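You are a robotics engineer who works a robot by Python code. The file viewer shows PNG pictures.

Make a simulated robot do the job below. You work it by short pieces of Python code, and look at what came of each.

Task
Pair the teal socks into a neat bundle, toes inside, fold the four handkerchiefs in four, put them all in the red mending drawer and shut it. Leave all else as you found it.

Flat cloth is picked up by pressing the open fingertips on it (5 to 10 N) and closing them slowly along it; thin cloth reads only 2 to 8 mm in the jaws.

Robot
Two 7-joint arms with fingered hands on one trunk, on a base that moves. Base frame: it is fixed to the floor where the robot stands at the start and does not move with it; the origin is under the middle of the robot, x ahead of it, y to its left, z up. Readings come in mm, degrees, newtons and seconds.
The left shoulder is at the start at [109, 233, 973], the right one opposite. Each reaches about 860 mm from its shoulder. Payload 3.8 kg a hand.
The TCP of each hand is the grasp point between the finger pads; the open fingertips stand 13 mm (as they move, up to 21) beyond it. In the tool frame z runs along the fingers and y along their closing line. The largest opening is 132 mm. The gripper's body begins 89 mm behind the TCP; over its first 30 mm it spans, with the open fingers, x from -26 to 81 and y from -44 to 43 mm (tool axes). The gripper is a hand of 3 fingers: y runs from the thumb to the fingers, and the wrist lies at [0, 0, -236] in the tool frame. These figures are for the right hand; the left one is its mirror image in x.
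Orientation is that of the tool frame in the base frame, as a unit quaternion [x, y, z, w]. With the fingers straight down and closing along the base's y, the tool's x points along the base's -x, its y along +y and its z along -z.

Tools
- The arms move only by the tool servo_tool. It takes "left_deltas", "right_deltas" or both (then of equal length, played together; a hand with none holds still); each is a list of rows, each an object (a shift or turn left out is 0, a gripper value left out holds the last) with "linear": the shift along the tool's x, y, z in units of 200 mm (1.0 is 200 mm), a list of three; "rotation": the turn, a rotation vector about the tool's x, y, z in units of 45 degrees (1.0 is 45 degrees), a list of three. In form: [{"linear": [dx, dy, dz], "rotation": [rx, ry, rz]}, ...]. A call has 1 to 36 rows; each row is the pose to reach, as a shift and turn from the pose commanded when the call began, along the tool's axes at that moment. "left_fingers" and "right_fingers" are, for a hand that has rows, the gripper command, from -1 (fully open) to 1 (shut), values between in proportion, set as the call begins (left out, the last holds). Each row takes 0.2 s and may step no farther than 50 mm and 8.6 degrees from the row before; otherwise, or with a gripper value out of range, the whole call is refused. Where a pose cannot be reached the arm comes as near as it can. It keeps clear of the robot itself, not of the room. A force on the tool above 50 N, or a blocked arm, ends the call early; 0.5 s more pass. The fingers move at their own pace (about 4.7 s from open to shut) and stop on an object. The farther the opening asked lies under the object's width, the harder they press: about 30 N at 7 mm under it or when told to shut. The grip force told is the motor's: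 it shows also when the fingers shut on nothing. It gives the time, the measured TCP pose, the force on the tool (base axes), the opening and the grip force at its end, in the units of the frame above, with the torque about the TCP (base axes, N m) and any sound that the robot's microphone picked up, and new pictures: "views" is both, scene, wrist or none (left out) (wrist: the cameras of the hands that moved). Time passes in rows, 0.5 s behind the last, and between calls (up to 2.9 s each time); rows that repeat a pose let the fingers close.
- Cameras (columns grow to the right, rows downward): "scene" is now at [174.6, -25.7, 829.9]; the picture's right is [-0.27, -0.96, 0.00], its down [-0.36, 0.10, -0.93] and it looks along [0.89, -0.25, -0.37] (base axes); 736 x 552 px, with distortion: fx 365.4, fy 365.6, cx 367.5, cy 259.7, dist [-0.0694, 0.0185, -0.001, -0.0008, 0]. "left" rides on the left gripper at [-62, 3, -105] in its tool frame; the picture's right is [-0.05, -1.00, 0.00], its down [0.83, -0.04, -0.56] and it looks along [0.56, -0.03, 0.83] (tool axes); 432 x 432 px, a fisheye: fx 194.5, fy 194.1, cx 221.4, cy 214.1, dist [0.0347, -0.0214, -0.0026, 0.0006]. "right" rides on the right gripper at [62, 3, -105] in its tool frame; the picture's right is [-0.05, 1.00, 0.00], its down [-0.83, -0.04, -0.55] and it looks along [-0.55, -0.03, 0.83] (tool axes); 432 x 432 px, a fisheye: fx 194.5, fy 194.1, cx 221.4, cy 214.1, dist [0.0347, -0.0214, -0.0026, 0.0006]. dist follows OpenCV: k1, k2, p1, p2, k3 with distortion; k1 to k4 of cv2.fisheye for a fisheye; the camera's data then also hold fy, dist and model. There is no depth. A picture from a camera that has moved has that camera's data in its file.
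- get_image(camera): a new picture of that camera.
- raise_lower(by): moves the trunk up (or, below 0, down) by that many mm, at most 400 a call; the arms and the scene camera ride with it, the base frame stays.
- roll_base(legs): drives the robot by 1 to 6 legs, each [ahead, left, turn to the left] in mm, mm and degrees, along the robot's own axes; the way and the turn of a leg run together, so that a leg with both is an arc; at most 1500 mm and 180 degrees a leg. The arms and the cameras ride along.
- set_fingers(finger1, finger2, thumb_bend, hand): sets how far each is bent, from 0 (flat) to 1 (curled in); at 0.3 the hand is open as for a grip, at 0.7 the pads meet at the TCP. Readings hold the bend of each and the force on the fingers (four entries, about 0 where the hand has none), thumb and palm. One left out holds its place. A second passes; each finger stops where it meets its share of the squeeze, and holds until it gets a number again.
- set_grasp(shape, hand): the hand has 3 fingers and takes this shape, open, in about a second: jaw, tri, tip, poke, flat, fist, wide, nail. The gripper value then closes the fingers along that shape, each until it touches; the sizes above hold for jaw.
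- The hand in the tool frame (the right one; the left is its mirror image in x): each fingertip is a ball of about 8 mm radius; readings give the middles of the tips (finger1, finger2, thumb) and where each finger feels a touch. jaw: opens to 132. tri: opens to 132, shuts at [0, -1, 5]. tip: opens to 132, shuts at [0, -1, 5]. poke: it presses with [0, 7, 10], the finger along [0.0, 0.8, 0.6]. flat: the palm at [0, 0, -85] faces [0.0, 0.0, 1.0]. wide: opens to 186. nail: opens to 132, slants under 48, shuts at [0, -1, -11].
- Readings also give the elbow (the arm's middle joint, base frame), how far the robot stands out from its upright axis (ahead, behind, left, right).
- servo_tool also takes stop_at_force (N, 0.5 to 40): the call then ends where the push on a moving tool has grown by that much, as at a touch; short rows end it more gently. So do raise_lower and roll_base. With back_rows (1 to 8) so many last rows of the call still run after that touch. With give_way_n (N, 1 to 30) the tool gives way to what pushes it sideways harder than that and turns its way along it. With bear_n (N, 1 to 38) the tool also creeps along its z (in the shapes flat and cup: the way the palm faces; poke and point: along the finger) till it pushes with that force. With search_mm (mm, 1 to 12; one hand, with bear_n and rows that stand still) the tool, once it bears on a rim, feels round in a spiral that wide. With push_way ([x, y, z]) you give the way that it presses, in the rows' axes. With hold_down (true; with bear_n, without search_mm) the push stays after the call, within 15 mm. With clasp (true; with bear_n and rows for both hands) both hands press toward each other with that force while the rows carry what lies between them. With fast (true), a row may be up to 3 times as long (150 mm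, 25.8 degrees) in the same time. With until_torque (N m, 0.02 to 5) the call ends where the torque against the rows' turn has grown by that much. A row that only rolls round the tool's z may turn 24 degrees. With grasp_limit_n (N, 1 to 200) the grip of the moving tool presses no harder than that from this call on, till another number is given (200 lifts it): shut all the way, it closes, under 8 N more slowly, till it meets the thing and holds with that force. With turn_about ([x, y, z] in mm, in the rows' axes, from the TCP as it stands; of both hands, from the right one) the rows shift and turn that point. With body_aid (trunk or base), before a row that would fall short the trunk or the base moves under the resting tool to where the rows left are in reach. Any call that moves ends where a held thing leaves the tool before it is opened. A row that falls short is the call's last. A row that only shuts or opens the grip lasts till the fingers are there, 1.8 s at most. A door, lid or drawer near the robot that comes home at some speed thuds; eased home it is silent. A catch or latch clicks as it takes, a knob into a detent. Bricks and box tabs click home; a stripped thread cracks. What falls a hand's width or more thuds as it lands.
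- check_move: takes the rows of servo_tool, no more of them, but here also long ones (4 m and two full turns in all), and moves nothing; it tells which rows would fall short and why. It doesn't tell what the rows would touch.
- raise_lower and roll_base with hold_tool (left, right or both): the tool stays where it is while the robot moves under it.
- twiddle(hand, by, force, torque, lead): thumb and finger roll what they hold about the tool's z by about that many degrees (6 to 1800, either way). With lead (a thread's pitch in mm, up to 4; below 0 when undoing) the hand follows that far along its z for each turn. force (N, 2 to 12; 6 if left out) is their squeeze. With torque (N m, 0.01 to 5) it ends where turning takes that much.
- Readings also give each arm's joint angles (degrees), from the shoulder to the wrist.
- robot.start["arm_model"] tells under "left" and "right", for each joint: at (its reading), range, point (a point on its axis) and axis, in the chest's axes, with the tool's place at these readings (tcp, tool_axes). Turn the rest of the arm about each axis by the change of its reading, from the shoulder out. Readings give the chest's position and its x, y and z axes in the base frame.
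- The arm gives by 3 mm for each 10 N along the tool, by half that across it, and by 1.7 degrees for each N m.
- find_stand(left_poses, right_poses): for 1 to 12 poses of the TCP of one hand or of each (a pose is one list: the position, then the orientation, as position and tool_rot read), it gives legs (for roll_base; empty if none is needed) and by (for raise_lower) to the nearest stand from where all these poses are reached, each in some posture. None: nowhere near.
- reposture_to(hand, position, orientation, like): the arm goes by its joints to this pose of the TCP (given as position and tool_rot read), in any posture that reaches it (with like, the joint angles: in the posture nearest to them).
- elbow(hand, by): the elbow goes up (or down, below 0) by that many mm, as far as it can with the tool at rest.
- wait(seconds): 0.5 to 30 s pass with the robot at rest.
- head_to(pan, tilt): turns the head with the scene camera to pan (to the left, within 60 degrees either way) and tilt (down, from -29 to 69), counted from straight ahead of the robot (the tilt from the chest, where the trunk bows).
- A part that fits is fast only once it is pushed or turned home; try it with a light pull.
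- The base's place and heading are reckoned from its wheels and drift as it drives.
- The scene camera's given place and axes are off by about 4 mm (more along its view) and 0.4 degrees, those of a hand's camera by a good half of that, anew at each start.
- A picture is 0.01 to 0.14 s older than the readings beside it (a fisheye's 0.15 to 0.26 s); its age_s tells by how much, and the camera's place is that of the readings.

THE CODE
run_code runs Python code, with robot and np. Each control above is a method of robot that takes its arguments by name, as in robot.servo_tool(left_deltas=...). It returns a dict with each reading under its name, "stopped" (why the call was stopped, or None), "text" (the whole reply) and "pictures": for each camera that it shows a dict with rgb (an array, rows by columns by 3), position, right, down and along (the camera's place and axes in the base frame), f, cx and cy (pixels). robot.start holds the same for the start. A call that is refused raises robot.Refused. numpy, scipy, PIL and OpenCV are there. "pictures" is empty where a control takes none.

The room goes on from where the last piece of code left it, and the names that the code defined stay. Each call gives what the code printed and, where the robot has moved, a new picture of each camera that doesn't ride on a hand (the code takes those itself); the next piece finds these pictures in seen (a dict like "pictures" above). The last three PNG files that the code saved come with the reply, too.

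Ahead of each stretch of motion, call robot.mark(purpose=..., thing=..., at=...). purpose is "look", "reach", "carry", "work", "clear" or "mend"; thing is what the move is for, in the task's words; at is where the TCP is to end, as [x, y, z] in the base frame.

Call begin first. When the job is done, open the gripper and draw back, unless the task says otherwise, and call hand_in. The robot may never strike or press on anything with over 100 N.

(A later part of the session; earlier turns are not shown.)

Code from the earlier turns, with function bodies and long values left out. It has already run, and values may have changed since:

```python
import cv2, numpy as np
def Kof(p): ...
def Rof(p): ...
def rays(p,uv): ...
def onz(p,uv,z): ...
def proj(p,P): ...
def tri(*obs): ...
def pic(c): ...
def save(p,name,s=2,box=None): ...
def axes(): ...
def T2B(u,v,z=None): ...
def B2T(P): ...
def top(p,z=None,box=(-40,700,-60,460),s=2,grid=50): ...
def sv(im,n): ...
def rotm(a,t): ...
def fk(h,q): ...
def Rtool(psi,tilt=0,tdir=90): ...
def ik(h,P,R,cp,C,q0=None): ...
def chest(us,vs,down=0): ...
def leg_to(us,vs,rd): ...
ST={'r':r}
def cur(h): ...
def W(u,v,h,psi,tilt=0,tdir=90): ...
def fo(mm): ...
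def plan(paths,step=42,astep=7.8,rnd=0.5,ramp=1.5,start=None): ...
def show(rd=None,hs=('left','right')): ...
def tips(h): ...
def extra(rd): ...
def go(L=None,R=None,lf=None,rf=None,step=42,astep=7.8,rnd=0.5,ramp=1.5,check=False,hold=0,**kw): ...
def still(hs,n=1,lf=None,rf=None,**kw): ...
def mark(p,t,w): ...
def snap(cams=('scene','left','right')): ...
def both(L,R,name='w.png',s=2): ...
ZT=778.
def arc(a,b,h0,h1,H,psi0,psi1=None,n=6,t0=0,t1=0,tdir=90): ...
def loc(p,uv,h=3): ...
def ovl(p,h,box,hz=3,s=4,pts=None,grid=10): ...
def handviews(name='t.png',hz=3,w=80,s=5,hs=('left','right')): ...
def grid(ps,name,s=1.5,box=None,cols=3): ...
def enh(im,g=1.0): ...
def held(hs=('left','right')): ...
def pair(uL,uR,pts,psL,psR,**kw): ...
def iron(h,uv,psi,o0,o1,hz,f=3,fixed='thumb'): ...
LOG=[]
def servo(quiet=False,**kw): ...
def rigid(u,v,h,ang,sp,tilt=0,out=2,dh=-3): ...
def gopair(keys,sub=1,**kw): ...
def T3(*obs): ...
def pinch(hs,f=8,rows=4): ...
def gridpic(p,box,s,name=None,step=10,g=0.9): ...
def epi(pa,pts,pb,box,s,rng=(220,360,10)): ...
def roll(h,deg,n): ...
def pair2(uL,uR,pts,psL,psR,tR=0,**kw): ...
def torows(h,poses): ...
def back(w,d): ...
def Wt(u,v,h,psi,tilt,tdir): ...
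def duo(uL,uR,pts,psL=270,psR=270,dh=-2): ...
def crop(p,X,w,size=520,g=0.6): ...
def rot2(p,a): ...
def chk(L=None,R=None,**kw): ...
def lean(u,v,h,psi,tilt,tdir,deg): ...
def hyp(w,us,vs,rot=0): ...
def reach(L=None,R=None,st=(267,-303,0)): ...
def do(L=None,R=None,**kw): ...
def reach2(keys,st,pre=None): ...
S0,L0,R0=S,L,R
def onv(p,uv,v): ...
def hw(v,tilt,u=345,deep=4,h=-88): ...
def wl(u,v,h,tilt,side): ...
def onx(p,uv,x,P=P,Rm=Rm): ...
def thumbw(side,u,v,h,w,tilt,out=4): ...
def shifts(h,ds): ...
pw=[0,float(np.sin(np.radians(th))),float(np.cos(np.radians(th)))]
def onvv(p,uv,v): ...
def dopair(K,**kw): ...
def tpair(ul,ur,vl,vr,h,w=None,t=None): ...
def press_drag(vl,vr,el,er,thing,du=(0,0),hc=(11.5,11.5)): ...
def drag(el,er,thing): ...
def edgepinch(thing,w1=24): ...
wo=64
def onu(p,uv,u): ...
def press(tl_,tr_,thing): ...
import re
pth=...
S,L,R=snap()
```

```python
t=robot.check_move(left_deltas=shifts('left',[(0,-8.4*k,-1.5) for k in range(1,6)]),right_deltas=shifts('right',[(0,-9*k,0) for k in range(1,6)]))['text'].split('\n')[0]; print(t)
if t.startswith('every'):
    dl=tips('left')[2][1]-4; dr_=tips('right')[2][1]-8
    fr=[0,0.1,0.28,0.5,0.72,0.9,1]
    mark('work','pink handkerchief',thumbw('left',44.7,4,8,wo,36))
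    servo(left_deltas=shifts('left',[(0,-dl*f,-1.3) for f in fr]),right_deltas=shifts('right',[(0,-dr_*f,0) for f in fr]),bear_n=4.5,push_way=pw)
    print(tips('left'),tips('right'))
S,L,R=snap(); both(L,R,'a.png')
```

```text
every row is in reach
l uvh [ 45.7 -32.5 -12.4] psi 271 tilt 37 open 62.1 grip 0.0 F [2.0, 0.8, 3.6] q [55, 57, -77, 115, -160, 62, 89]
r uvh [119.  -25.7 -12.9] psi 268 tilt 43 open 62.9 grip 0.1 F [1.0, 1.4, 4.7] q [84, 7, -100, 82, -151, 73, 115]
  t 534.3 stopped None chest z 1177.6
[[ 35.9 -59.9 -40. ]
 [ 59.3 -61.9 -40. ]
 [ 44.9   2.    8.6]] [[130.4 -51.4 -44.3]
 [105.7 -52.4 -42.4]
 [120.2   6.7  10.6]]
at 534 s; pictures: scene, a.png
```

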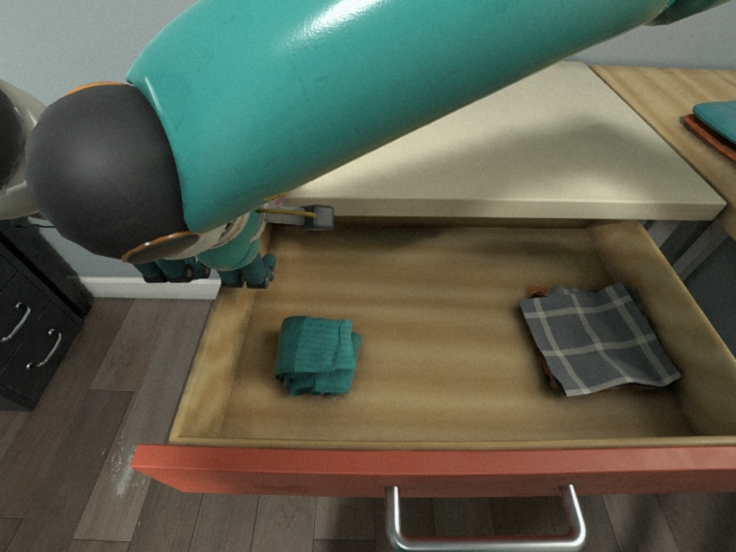

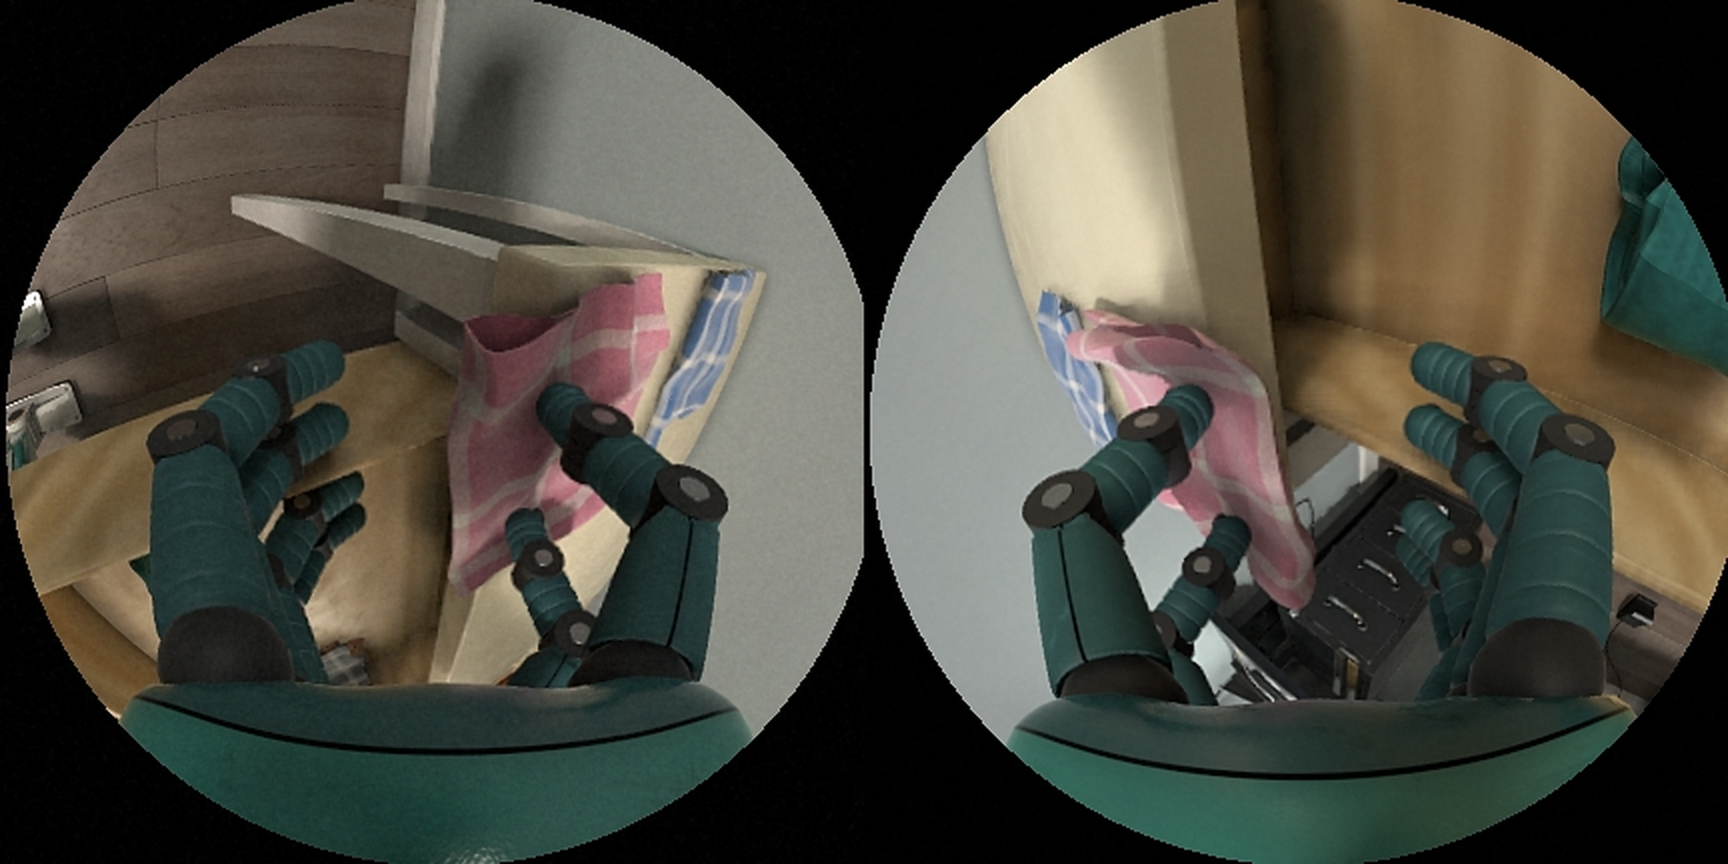

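```python
def epinch1(thing,w1=24):
    a={}
    for h in ('left','right'):
        k=(ST['r'][h+'_opening']-w1)/2; y=cur(h)[1][:,1]; s_=-y[2]; c_=np.sqrt(1-s_**2)
        a[h+'_deltas']=shifts(h,[(0,(k*c_+2)*f,k*s_*g) for f,g in ((0.22,0.33),(0.5,0.65),(0.78,0.92),(1,1.04),(1,1),(1,1))])
    t=robot.check_move(**a)['text'].split('\n')[0]
    if not t.startswith('every'): raise RuntimeError(t)
    P=B2T(cur('left')[0]); mark('reach',thing,W(P[0],-9,13,270,42))
    servo(**a,left_fingers=fo(w1),right_fingers=fo(w1)); print(tips('left')[[0,2]],tips('right')[[0,2]])
def epinch2():
    ds=[(0,2,4),(0,4.5,8),(0,6,11),(0,6,13),(0,6,14),(0,6,14)]
    servo(left_deltas=shifts('left',ds),right_deltas=shifts('right',ds),left_fingers=1,right_fingers=1)
epinch1('pink handkerchief')
S,L,R=snap(); grid([L,R],'a.png',3,box=(80,100,370,340),cols=2)
```

```text
l uvh [ 45.8 -14.4   1.4] psi 272 tilt 37 open 18.6 grip 7.8 F [0.1, 0.9, 8.8] q [57, 57, -76, 113, -157, 62, 86]
r uvh [118.8 -10.    0.5] psi 268 tilt 42 open 22.6 grip 0.0 F [1.6, 1.3, 6.4] q [85, 8, -98, 80, -149, 71, 112]
  t 536.0 stopped None chest z 1177.6
[[ 34.  -19.3  -5.4]
 [ 45.7  -6.1   7.5]] [[129.7 -18.9 -12.3]
 [119.5   5.9  11.5]]
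at 536 s; pictures: scene, a.png
```

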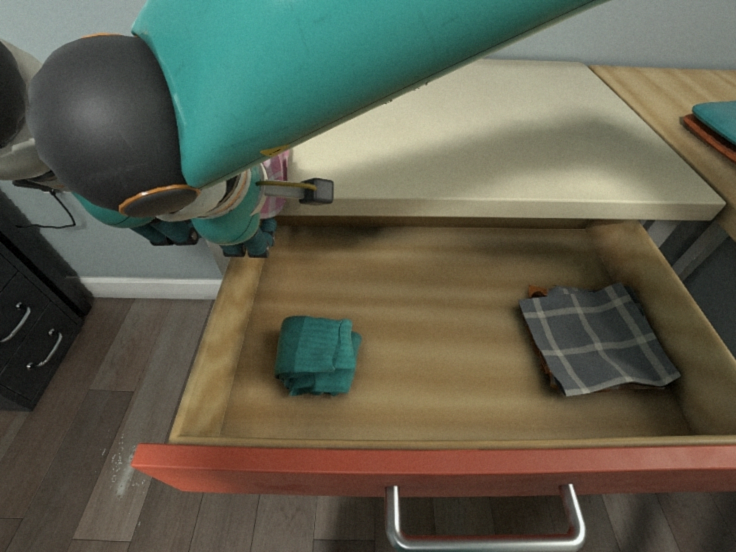

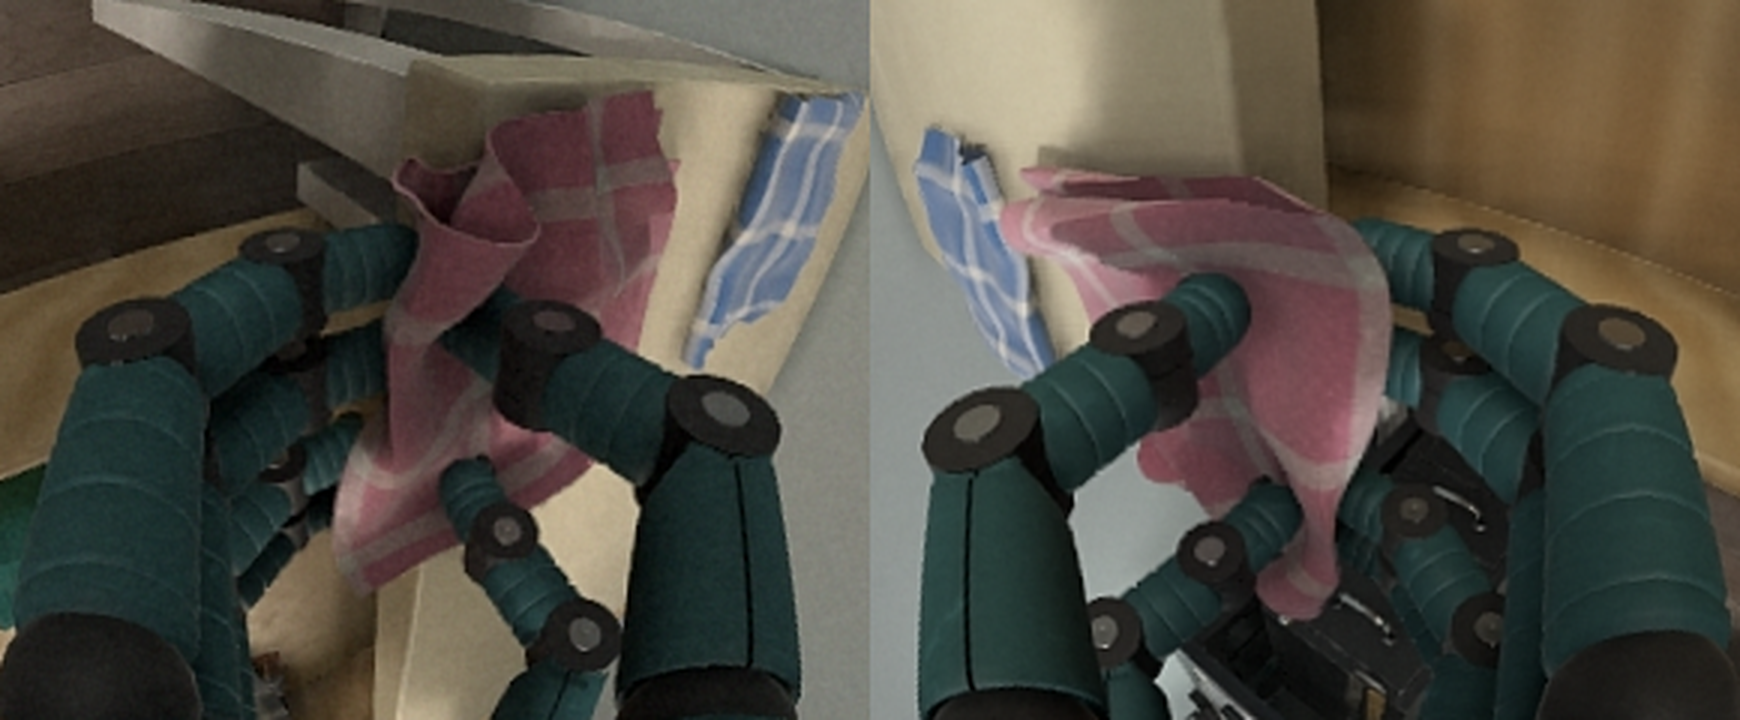

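```python
epinch2()
S,L,R=snap(); grid([L,R],'a.png',3,box=(80,100,370,340),cols=2); print(tips('left'),tips('right'))
```

```text
l uvh [45.1 -8.8 11.5] psi 272 tilt 37 open 9.3 grip 29.5 F [0.4, -0.1, 0.4] q [58, 58, -75, 113, -154, 62, 85]
r uvh [118.7  -4.8  13.2] psi 268 tilt 42 open 0.0 grip 4.8 F [-1.9, 0.7, 1.4] q [86, 9, -97, 81, -148, 72, 111]
  t 538.5 stopped None chest z 1177.6
[[ 33.3 -12.2   4.1]
 [ 57.7 -12.4   6. ]
 [ 44.2  -2.9  14.7]] [[130.3  -5.7   2. ]
 [107.1  -4.8   5. ]
 [118.9   6.5  15.9]]
at 539 s; pictures: scene, a.png
```

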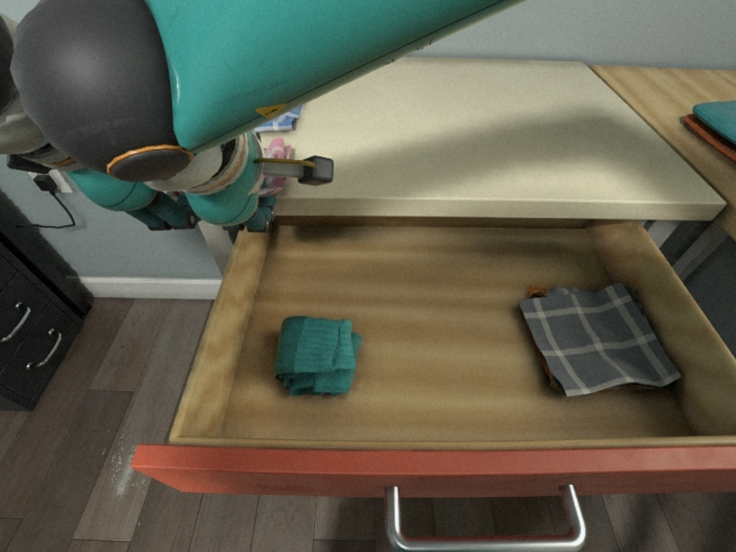

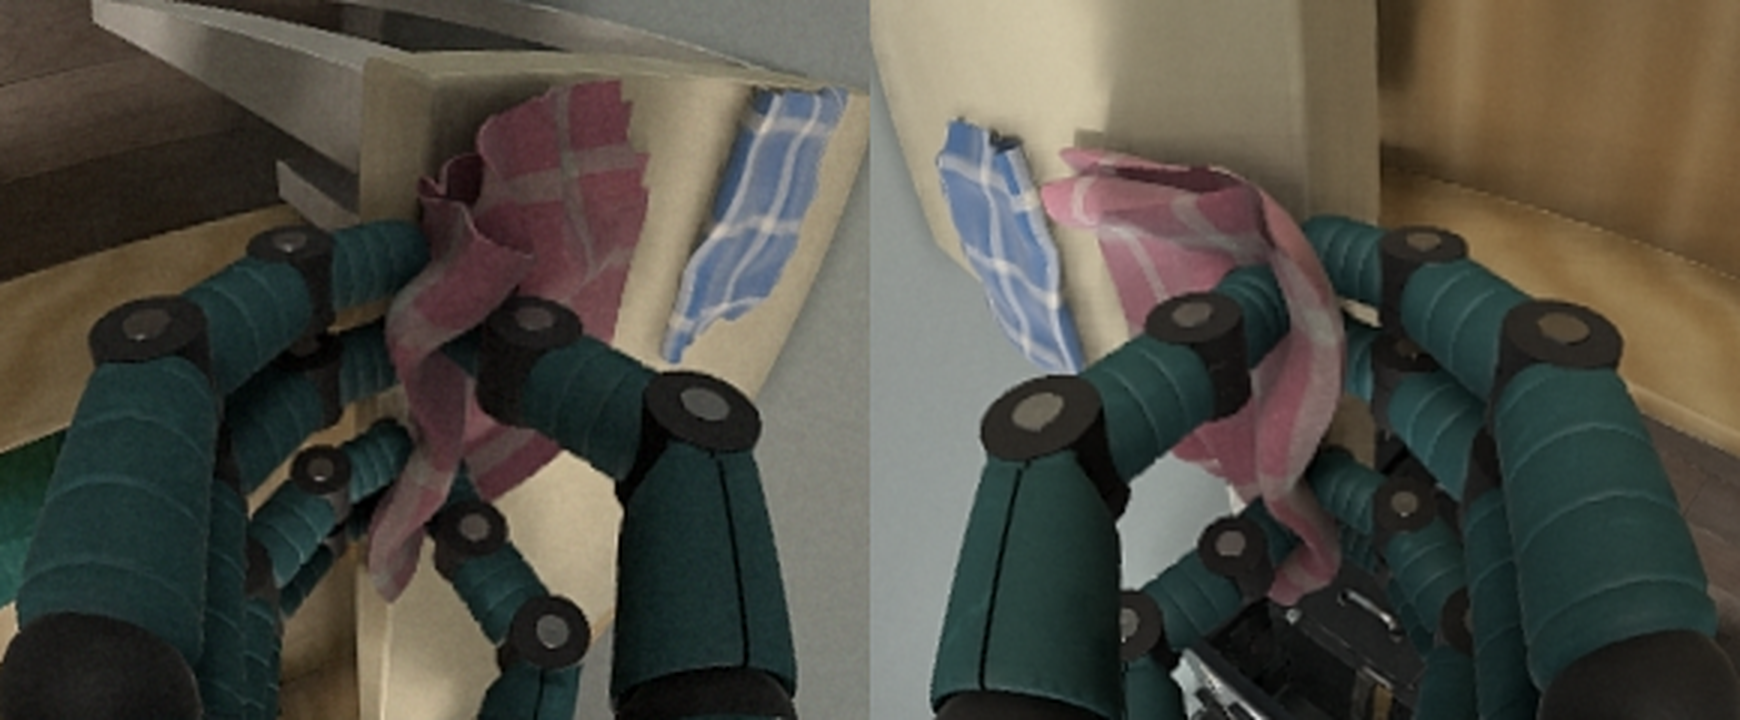

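```python
sp=73.2; uA=320
K=[(82,-6.8,13,3,sp,39,4,-1.5),(82,-6.8,22,3,sp,38,4,-1.5),(84,-2,70,3,sp,33,4,-1),(100,-6,114,2,sp,26,4,-1),(200,-34,112,1,sp,25,4,-1),(300,-50,80,0,sp,25,4,-1),(uA,-50,45,0,sp,25,4,-1),(uA,-46,8,0,sp,25,4,-1)]
mark('carry','pink handkerchief',rigid(*K[-1])[0])
dopair(K,step=[3.5,16,22,30,30,20,16])
S,L,R=snap(); both(L,R,'a.png'); save(S,'s.png',4,(300,150,560,350))
X=T2B(uA,-45,ZT-50)
sv(np.concatenate([crop(L,X,110,640),crop(S,X,110,640),crop(R,X,110,640)],1),'t.png')
held()
```

```text
l uvh [283.7 -46.9   7.4] psi 271 tilt 25 open 8.1 grip 29.3 F [1.0, -1.3, 0.0] q [74, 21, -80, 93, -140, 78, 92]
r uvh [356.4 -44.8   7.7] psi 269 tilt 25 open 0.0 grip 30.1 F [-0.4, 2.5, 1.1] q [78, 51, -94, 113, -138, 62, 96]
  t 544.0 stopped None chest z 1177.2
at 544 s; pictures: scene, a.png, s.png, t.png
```

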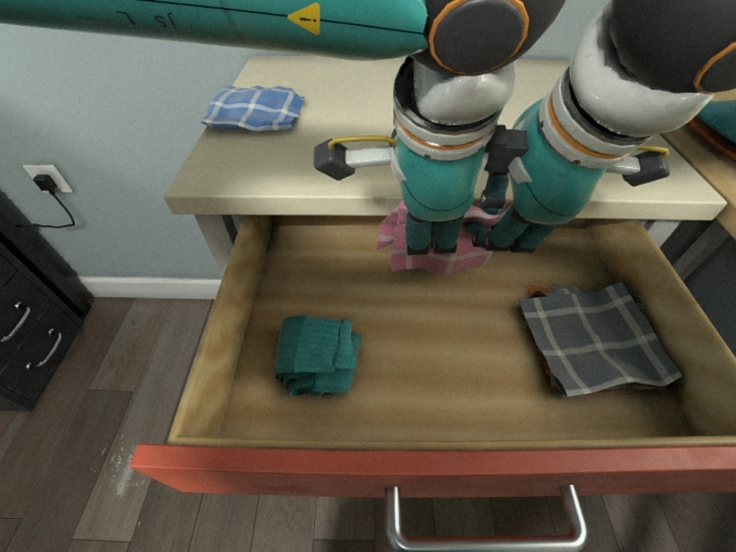

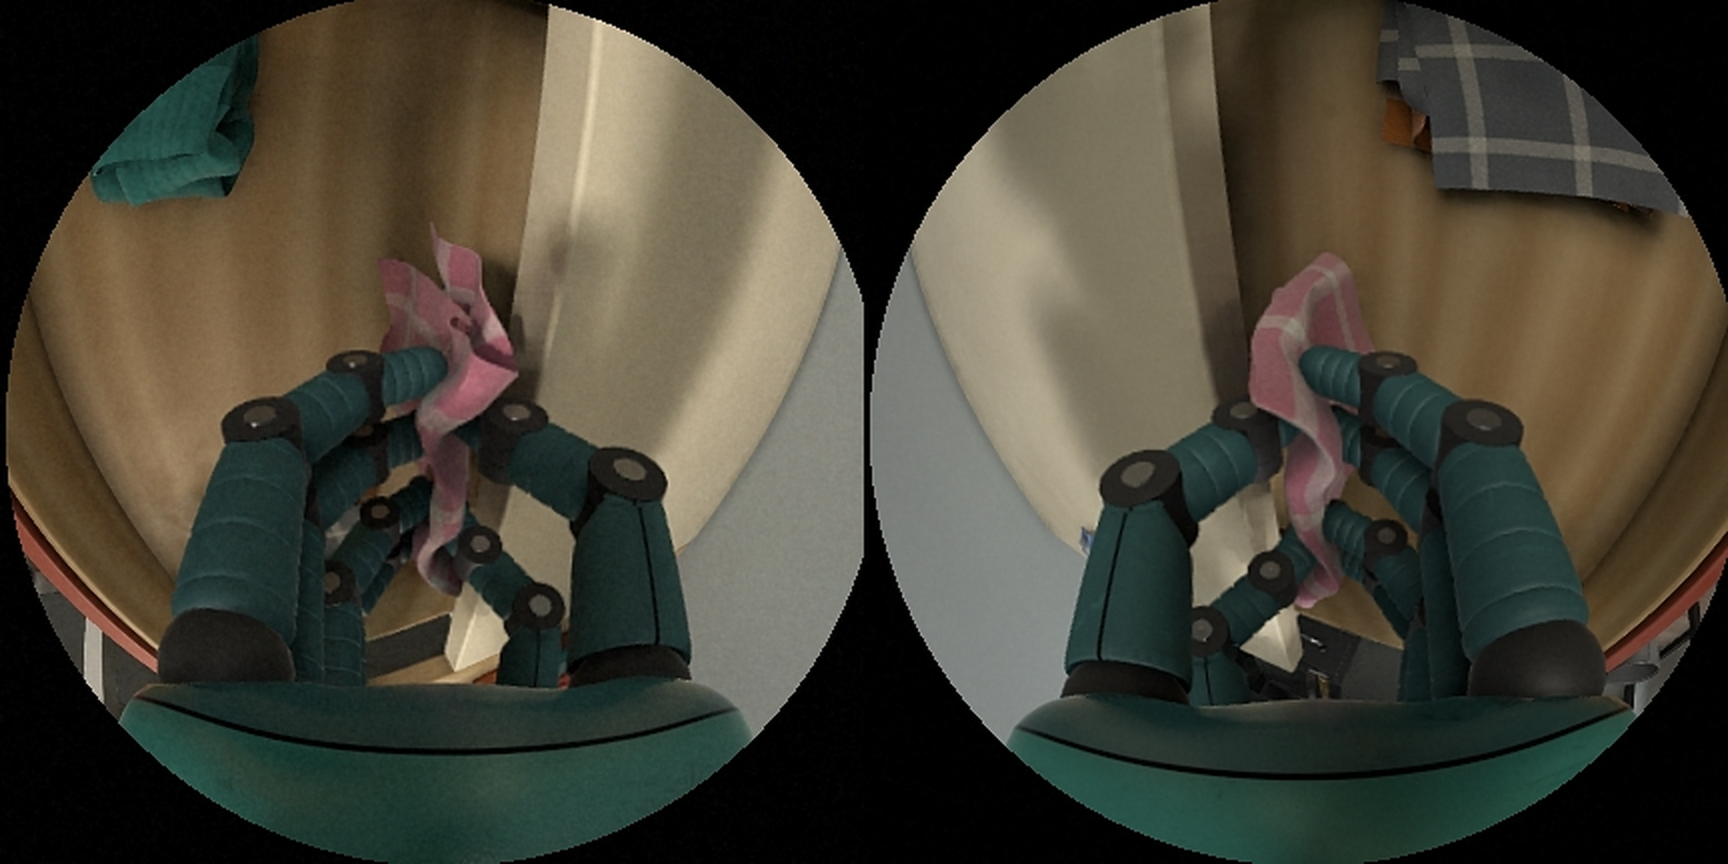

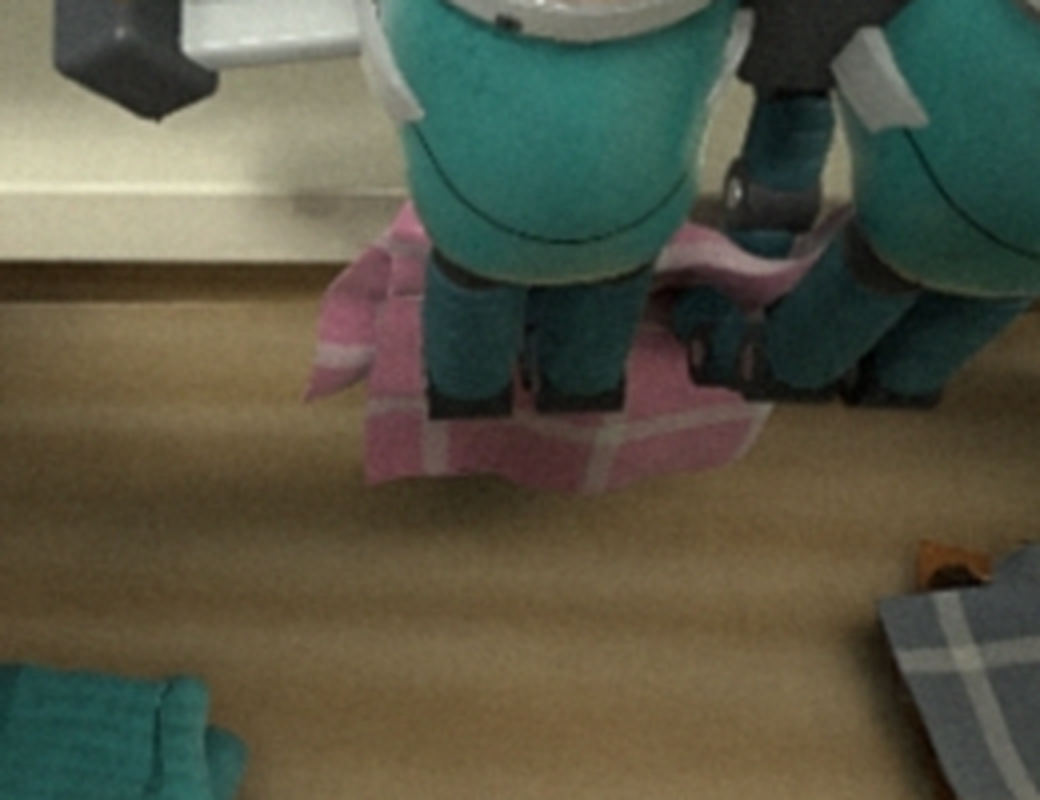

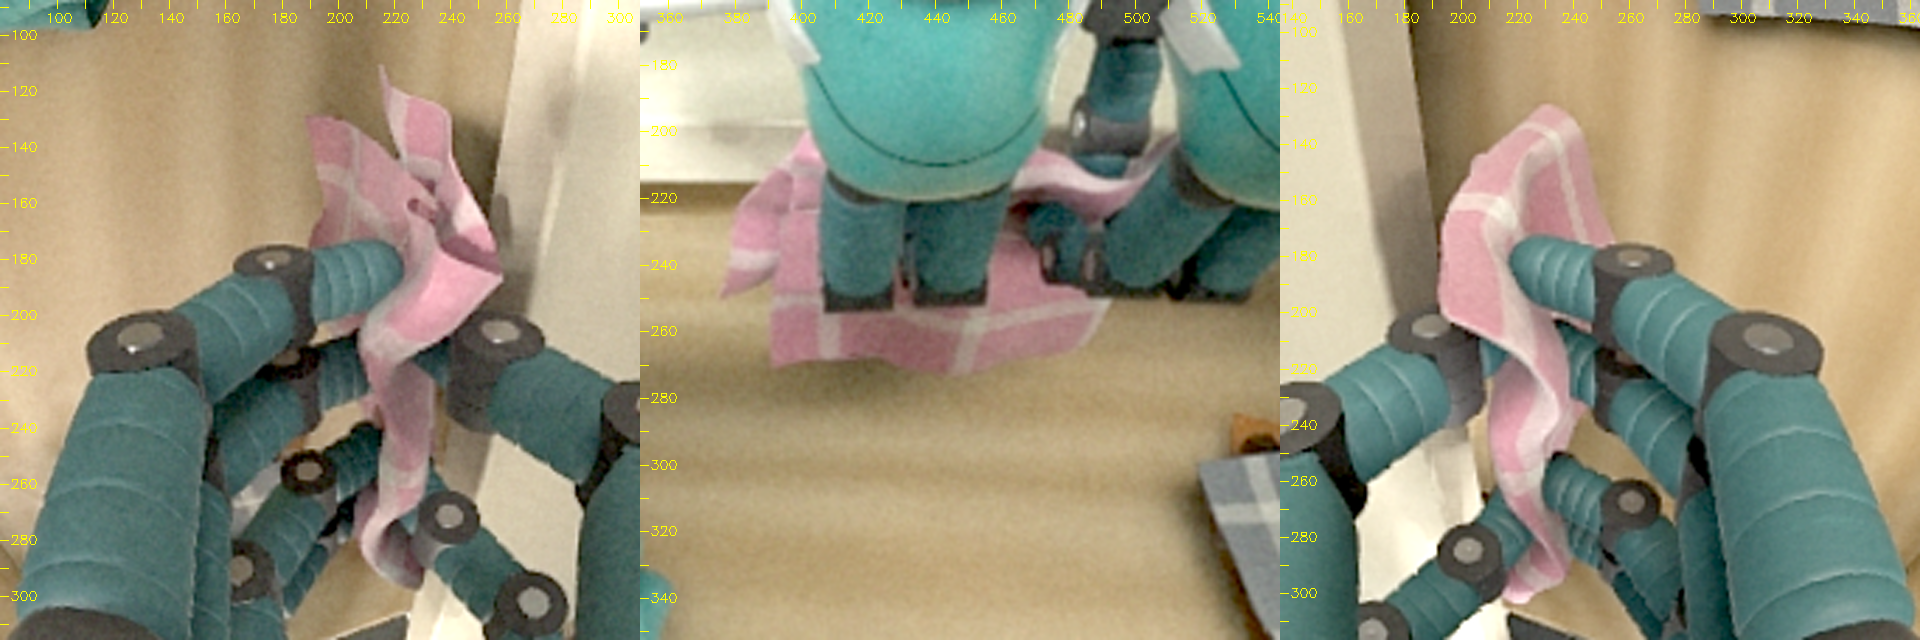

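```python
print('near-left',T3((S,(391.5,271)),(L,(189,129))),'far-left',T3((S,(376,250)),(L,(215.5,111))))
print('near-right',T3((S,(484,265)),(R,(241,132))),'near mid',T3((S,(448,273)),(R,(254,176))))
K=[(uA,-46,8,0,sp,25,4,-1),(uA,-43,-12,0,sp,25,4,-1),(uA,-48,-29,0,sp,25,4,-1),(uA,-78,-40,0,sp,25,4,-1),(uA,-108,-60,0,sp,25,4,-1),(uA,-126,-81,0,sp,25,4,-1),(uA,-134,-95,0,sp,25,4,-1),(uA,-140,-91,0,sp,20,4,-1),(uA,-150,-88,0,sp,11,4,-1),(uA,-162,-88,0,sp,2,4,-1),(uA,-158,-40,0,sp,3,4,-1)]
pts=[rigid(*k) for k in K[1:]]
print(chk(L=[p[0] for p in pts],R=[p[1] for p in pts],step=16))
```

```text
near-left (array([256.8, -41.8, -77.8]), [0.6, 0.6]) far-left (array([238.2, -23.4, -61.3]), [0.9, 0.9])
near-right (array([375.8, -20.4, -92. ]), [1.0, 1.0]) near mid (array([327.8, -35.4, -90. ]), [1.0, 1.0])
every row is in reach
at 545 s; pictures: scene
```

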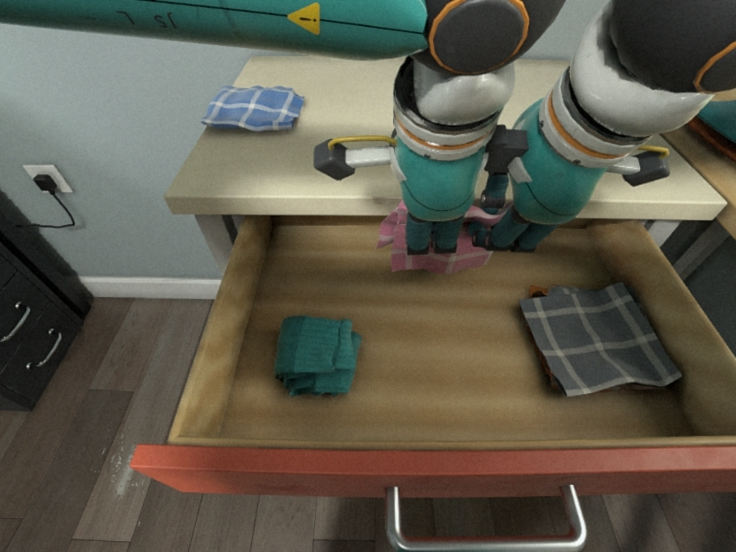

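```python
sp=72.6
K=[(uA,-46,8,0,sp,25,4,-1),(uA,-43,-10,0,sp,25,4,-1),(uA,-48,-24,0,sp,25,4,-1),(uA,-76,-37,0,sp,25,4,-1),(uA,-106,-60,0,sp,25,4,-1),(uA,-125,-81,0,sp,25,4,-1),(uA,-134,-95,0,sp,25,4,-1)]
mark('carry','pink handkerchief',rigid(*K[-1])[0])
dopair(K,step=[14,12,16,18,16,12])
La,Ra=pic('left'),pic('right')
K=[K[-1],(uA,-140,-91,0,sp+1,20,4,-1),(uA,-150,-88,0,sp+2,11,4,-1),(uA,-163,-88,0,sp+2,2,4,-1)]
mark('clear','pink handkerchief',rigid(*K[-1])[0])
dopair(K,step=[2.5,4,6],astep=3.5,ramp=1,lf=40,rf=40)
S,L,R=snap(); grid([La,Ra,L,R],'a.png',2.6,box=(80,100,370,340),cols=2)
```

```text
l uvh [ 283.8 -134.1  -96.8] psi 271 tilt 25 open 8.1 grip 30.3 F [0.8, -0.8, 0.4] q [62, 16, -90, 94, -154, 77, 103]
r uvh [ 356.1 -134.5  -95.2] psi 269 tilt 25 open 0.0 grip 30.5 F [0.1, 1.8, 1.4] q [63, 46, -99, 114, -159, 65, 107]
  t 547.6 stopped None chest z 1177.2
l uvh [ 282.1 -162.2  -88.5] psi 270 tilt 5 open 40.3 grip 0.0 F [0.3, 0.0, 0.0] q [65, 17, -82, 89, -126, 74, 87]
r uvh [ 357.4 -162.9  -88.4] psi 270 tilt 5 open 39.4 grip 0.1 F [0.2, 0.3, 0.8] q [72, 46, -100, 108, -122, 56, 89]
  t 550.0 stopped None chest z 1177.4
at 550 s; pictures: scene, a.png
```

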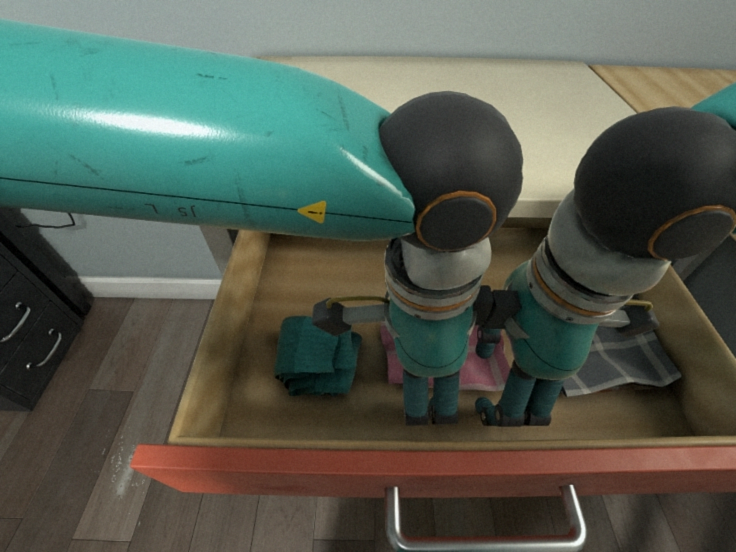

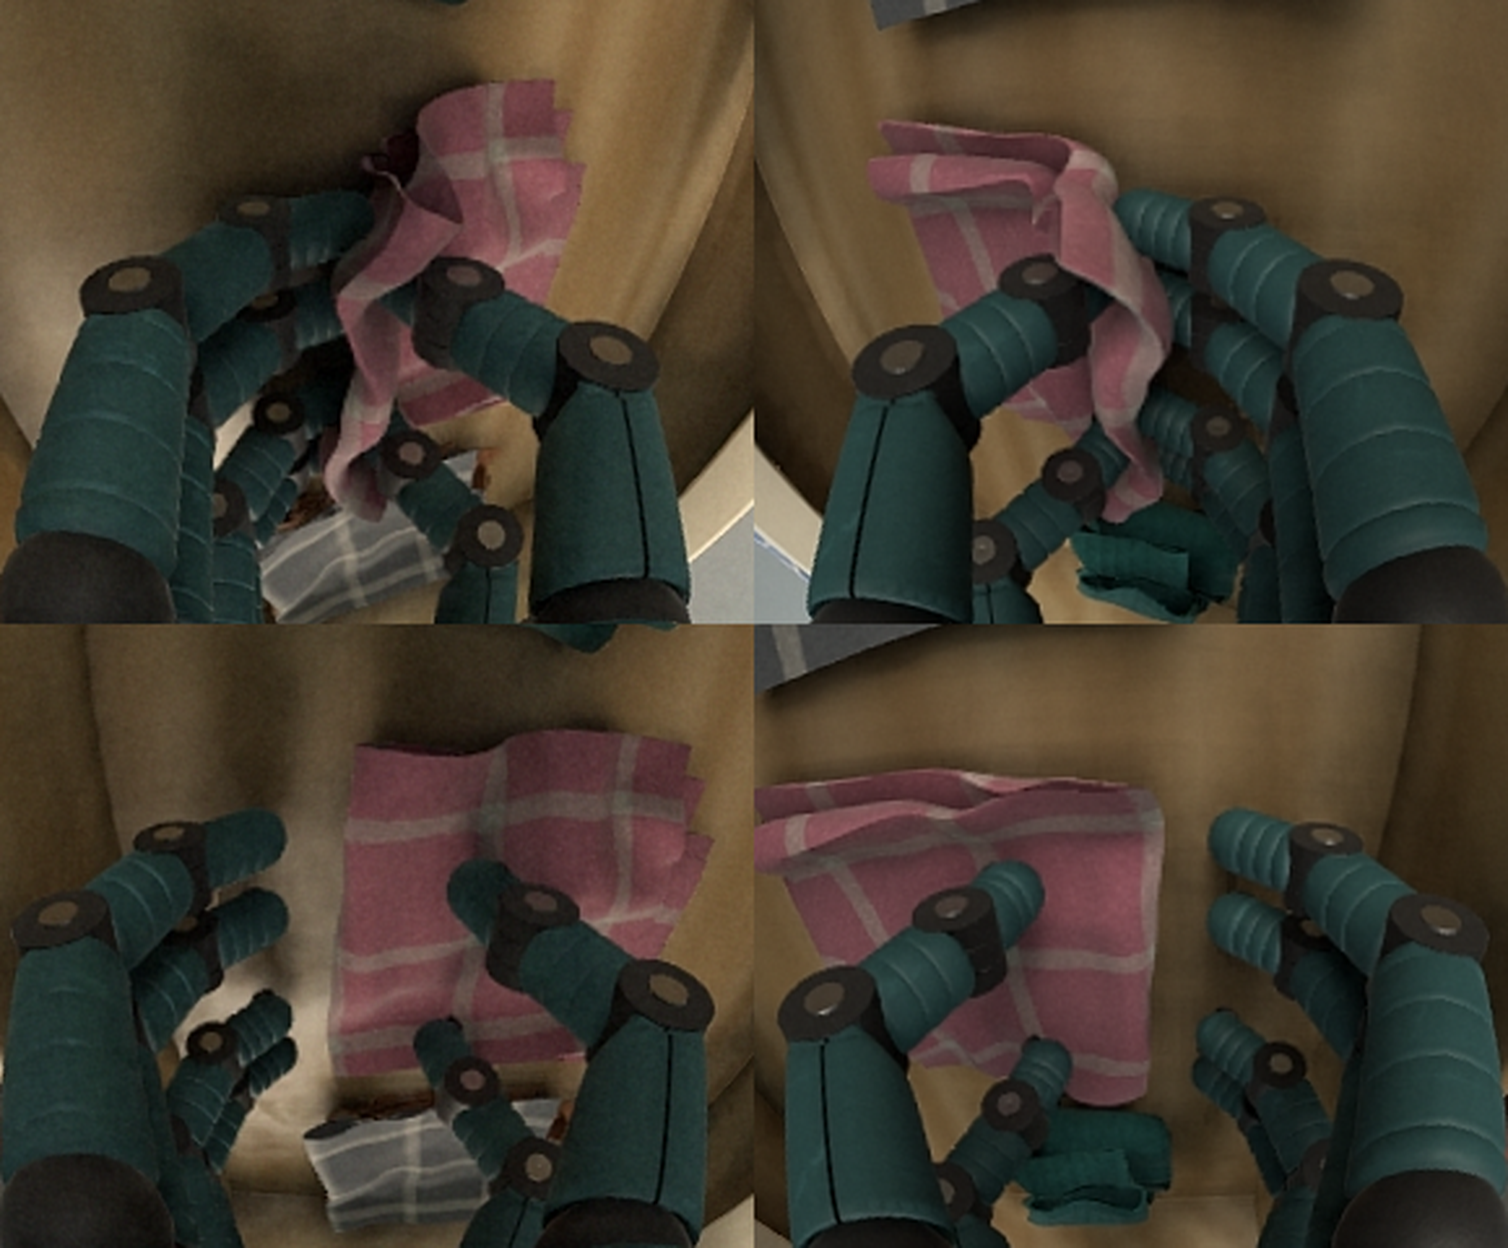

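```python
def fingw(side,u,v,h,w,tilt,out=4):
    Rm=rigid(0,0,0,0,0,tilt,out)[0 if side=='left' else 1][1]
    return (T2B(u,v,ZT+h)-Rm@np.array([0,(w/2+8.5),5]),Rm)
def fpair(ul,ur,vl,vr,h,w,t,tl=None): return [fingw('left',ul,vl,h,w,tl or t),fingw('right',ur,vr,h,w,t)]
P1=rigid(318,-160,-40,0,76,3,4,0); P2=rigid(280,-110,30,0,78,14,4,0)
for t in (34,38,42,46):
    PP=[P1,P2,fpair(100,178,20,20,65,6,t-6),fpair(27,102,150,150,50,6,t),fpair(26,101,170,173,32,6,t),fpair(26,101,170,173,9,6,t)]+[fpair(26+20*f,101+20*f,170-167*f,173-167*f,9,6,t+(36-t)*f) for f in (0.25,0.5,0.75,1)]
    print(t,robot.check_move(left_deltas=torows('left',[p[0] for p in PP]),right_deltas=torows('right',[p[1] for p in PP]))['text'].split('\n')[0][:160])
sv(np.concatenate([ovl(S0,None,(-20,160,120,300),8,5),ovl(L0,None,(-20,160,120,300),8,5)],1),'s.png')
```

```text
34 right hand would fall short: row 4, 5, 6 (row 4: the arm is stretched; short by 6.0 mm and 0.0 degrees; the last pose is in reach with the trunk moved by -50.0 
38 right hand would fall short: row 5, 6 (row 5: the arm is stretched; short by 25.0 mm and 0.0 degrees; the last pose is in reach with the trunk moved by -50.0 mm
42 right hand would fall short: row 5, 6 (row 5: the arm is stretched; short by 15.0 mm and 0.0 degrees; the last pose is in reach with the trunk moved by -50.0 mm
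46 right hand would fall short: row 5, 6 (row 5: the arm is stretched; short by 8.0 mm and 0.0 degrees; the last pose is in reach with the trunk moved by -50.0 mm;
at 550 s; pictures: scene, s.png
```

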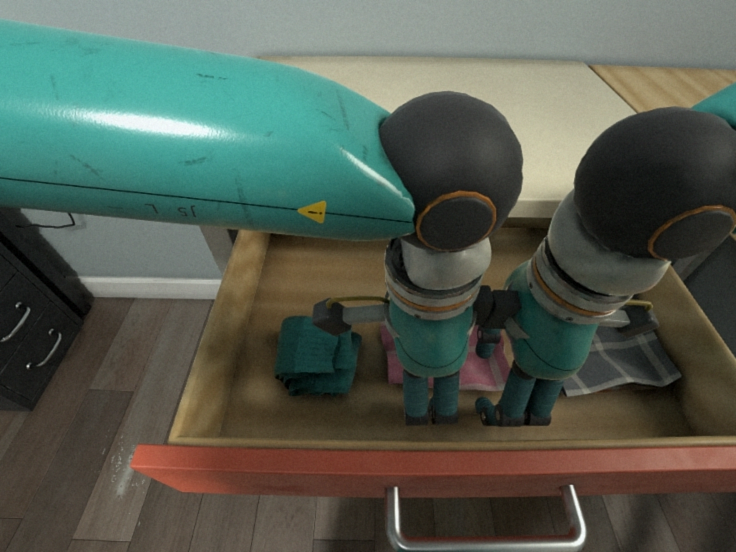

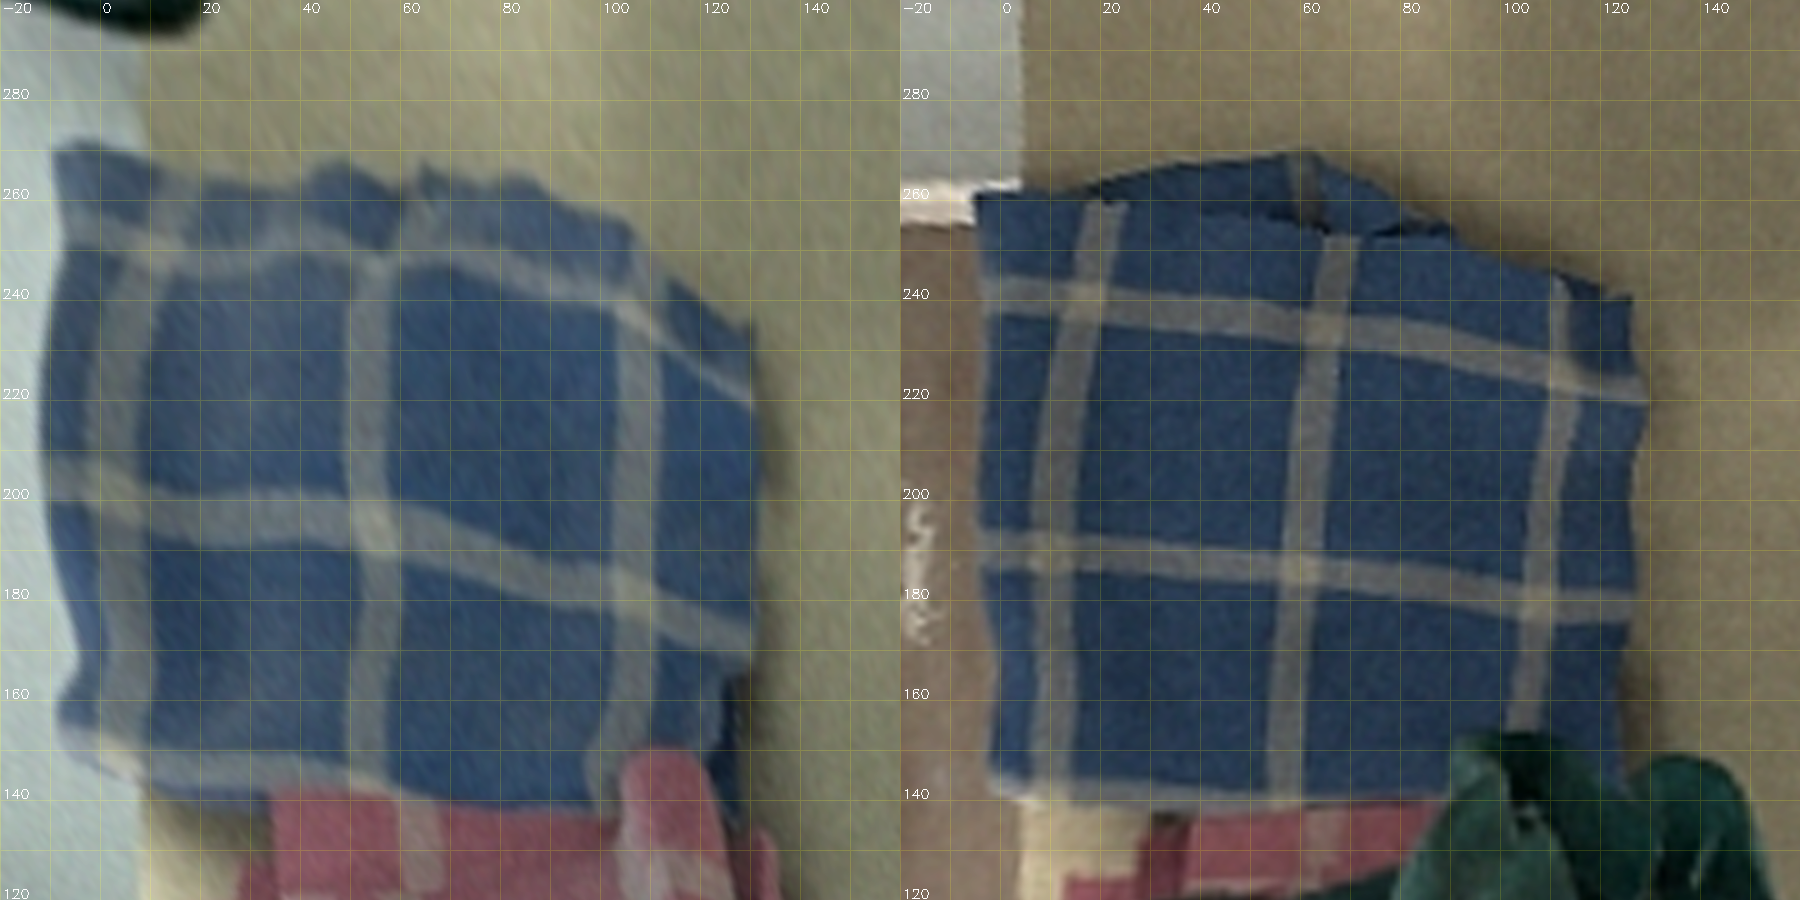

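```python
wo=50
P1=rigid(318,-160,-40,0,76,3,4,0); P2=rigid(290,-115,25,0,84,14,4,0)
Lp=[P1[0],P2[0],fingw('left',140,30,62,wo,26,2),fingw('left',68,160,48,wo,30,0),fingw('left',61,174,32,wo,30,0)]
Rp=[P1[1],P2[1],thumbw('right',300,-25,85,wo,32),thumbw('right',280,-15,80,wo,38),thumbw('right',278,-14,78,wo,40)]
mark('reach','blue handkerchief',Lp[-1])
do(L=Lp,R=Rp,lf=wo,rf=wo,step=[24,38,44,38,14])
S,L,R=snap(); both(L,R,'a.png'); save(S,'s.png',3,(250,230,736,450))
sv(np.concatenate([ovl(L,'left',(-20,160,120,300),10,5)],1),'t.png')
print(tips('left'))
```

```text
l uvh [ 62.5 201.4  52.2] psi 269 tilt 30 open 49.9 grip 0.1 F [0.2, 0.5, 0.3] q [79, 32, -72, 51, -119, 54, 42]
r uvh [277.5 -43.3  60.2] psi 269 tilt 40 open 48.4 grip 0.1 F [0.4, 0.6, 1.0] q [83, 40, -95, 118, -152, 78, 112]
  t 553.7 stopped None chest z 1177.0
[[ 50.7 175.7  31.2]
 [ 74.1 174.5  31.4]
 [ 63.2 232.6  65.6]]
at 554 s; pictures: scene, a.png, s.png, t.png
```

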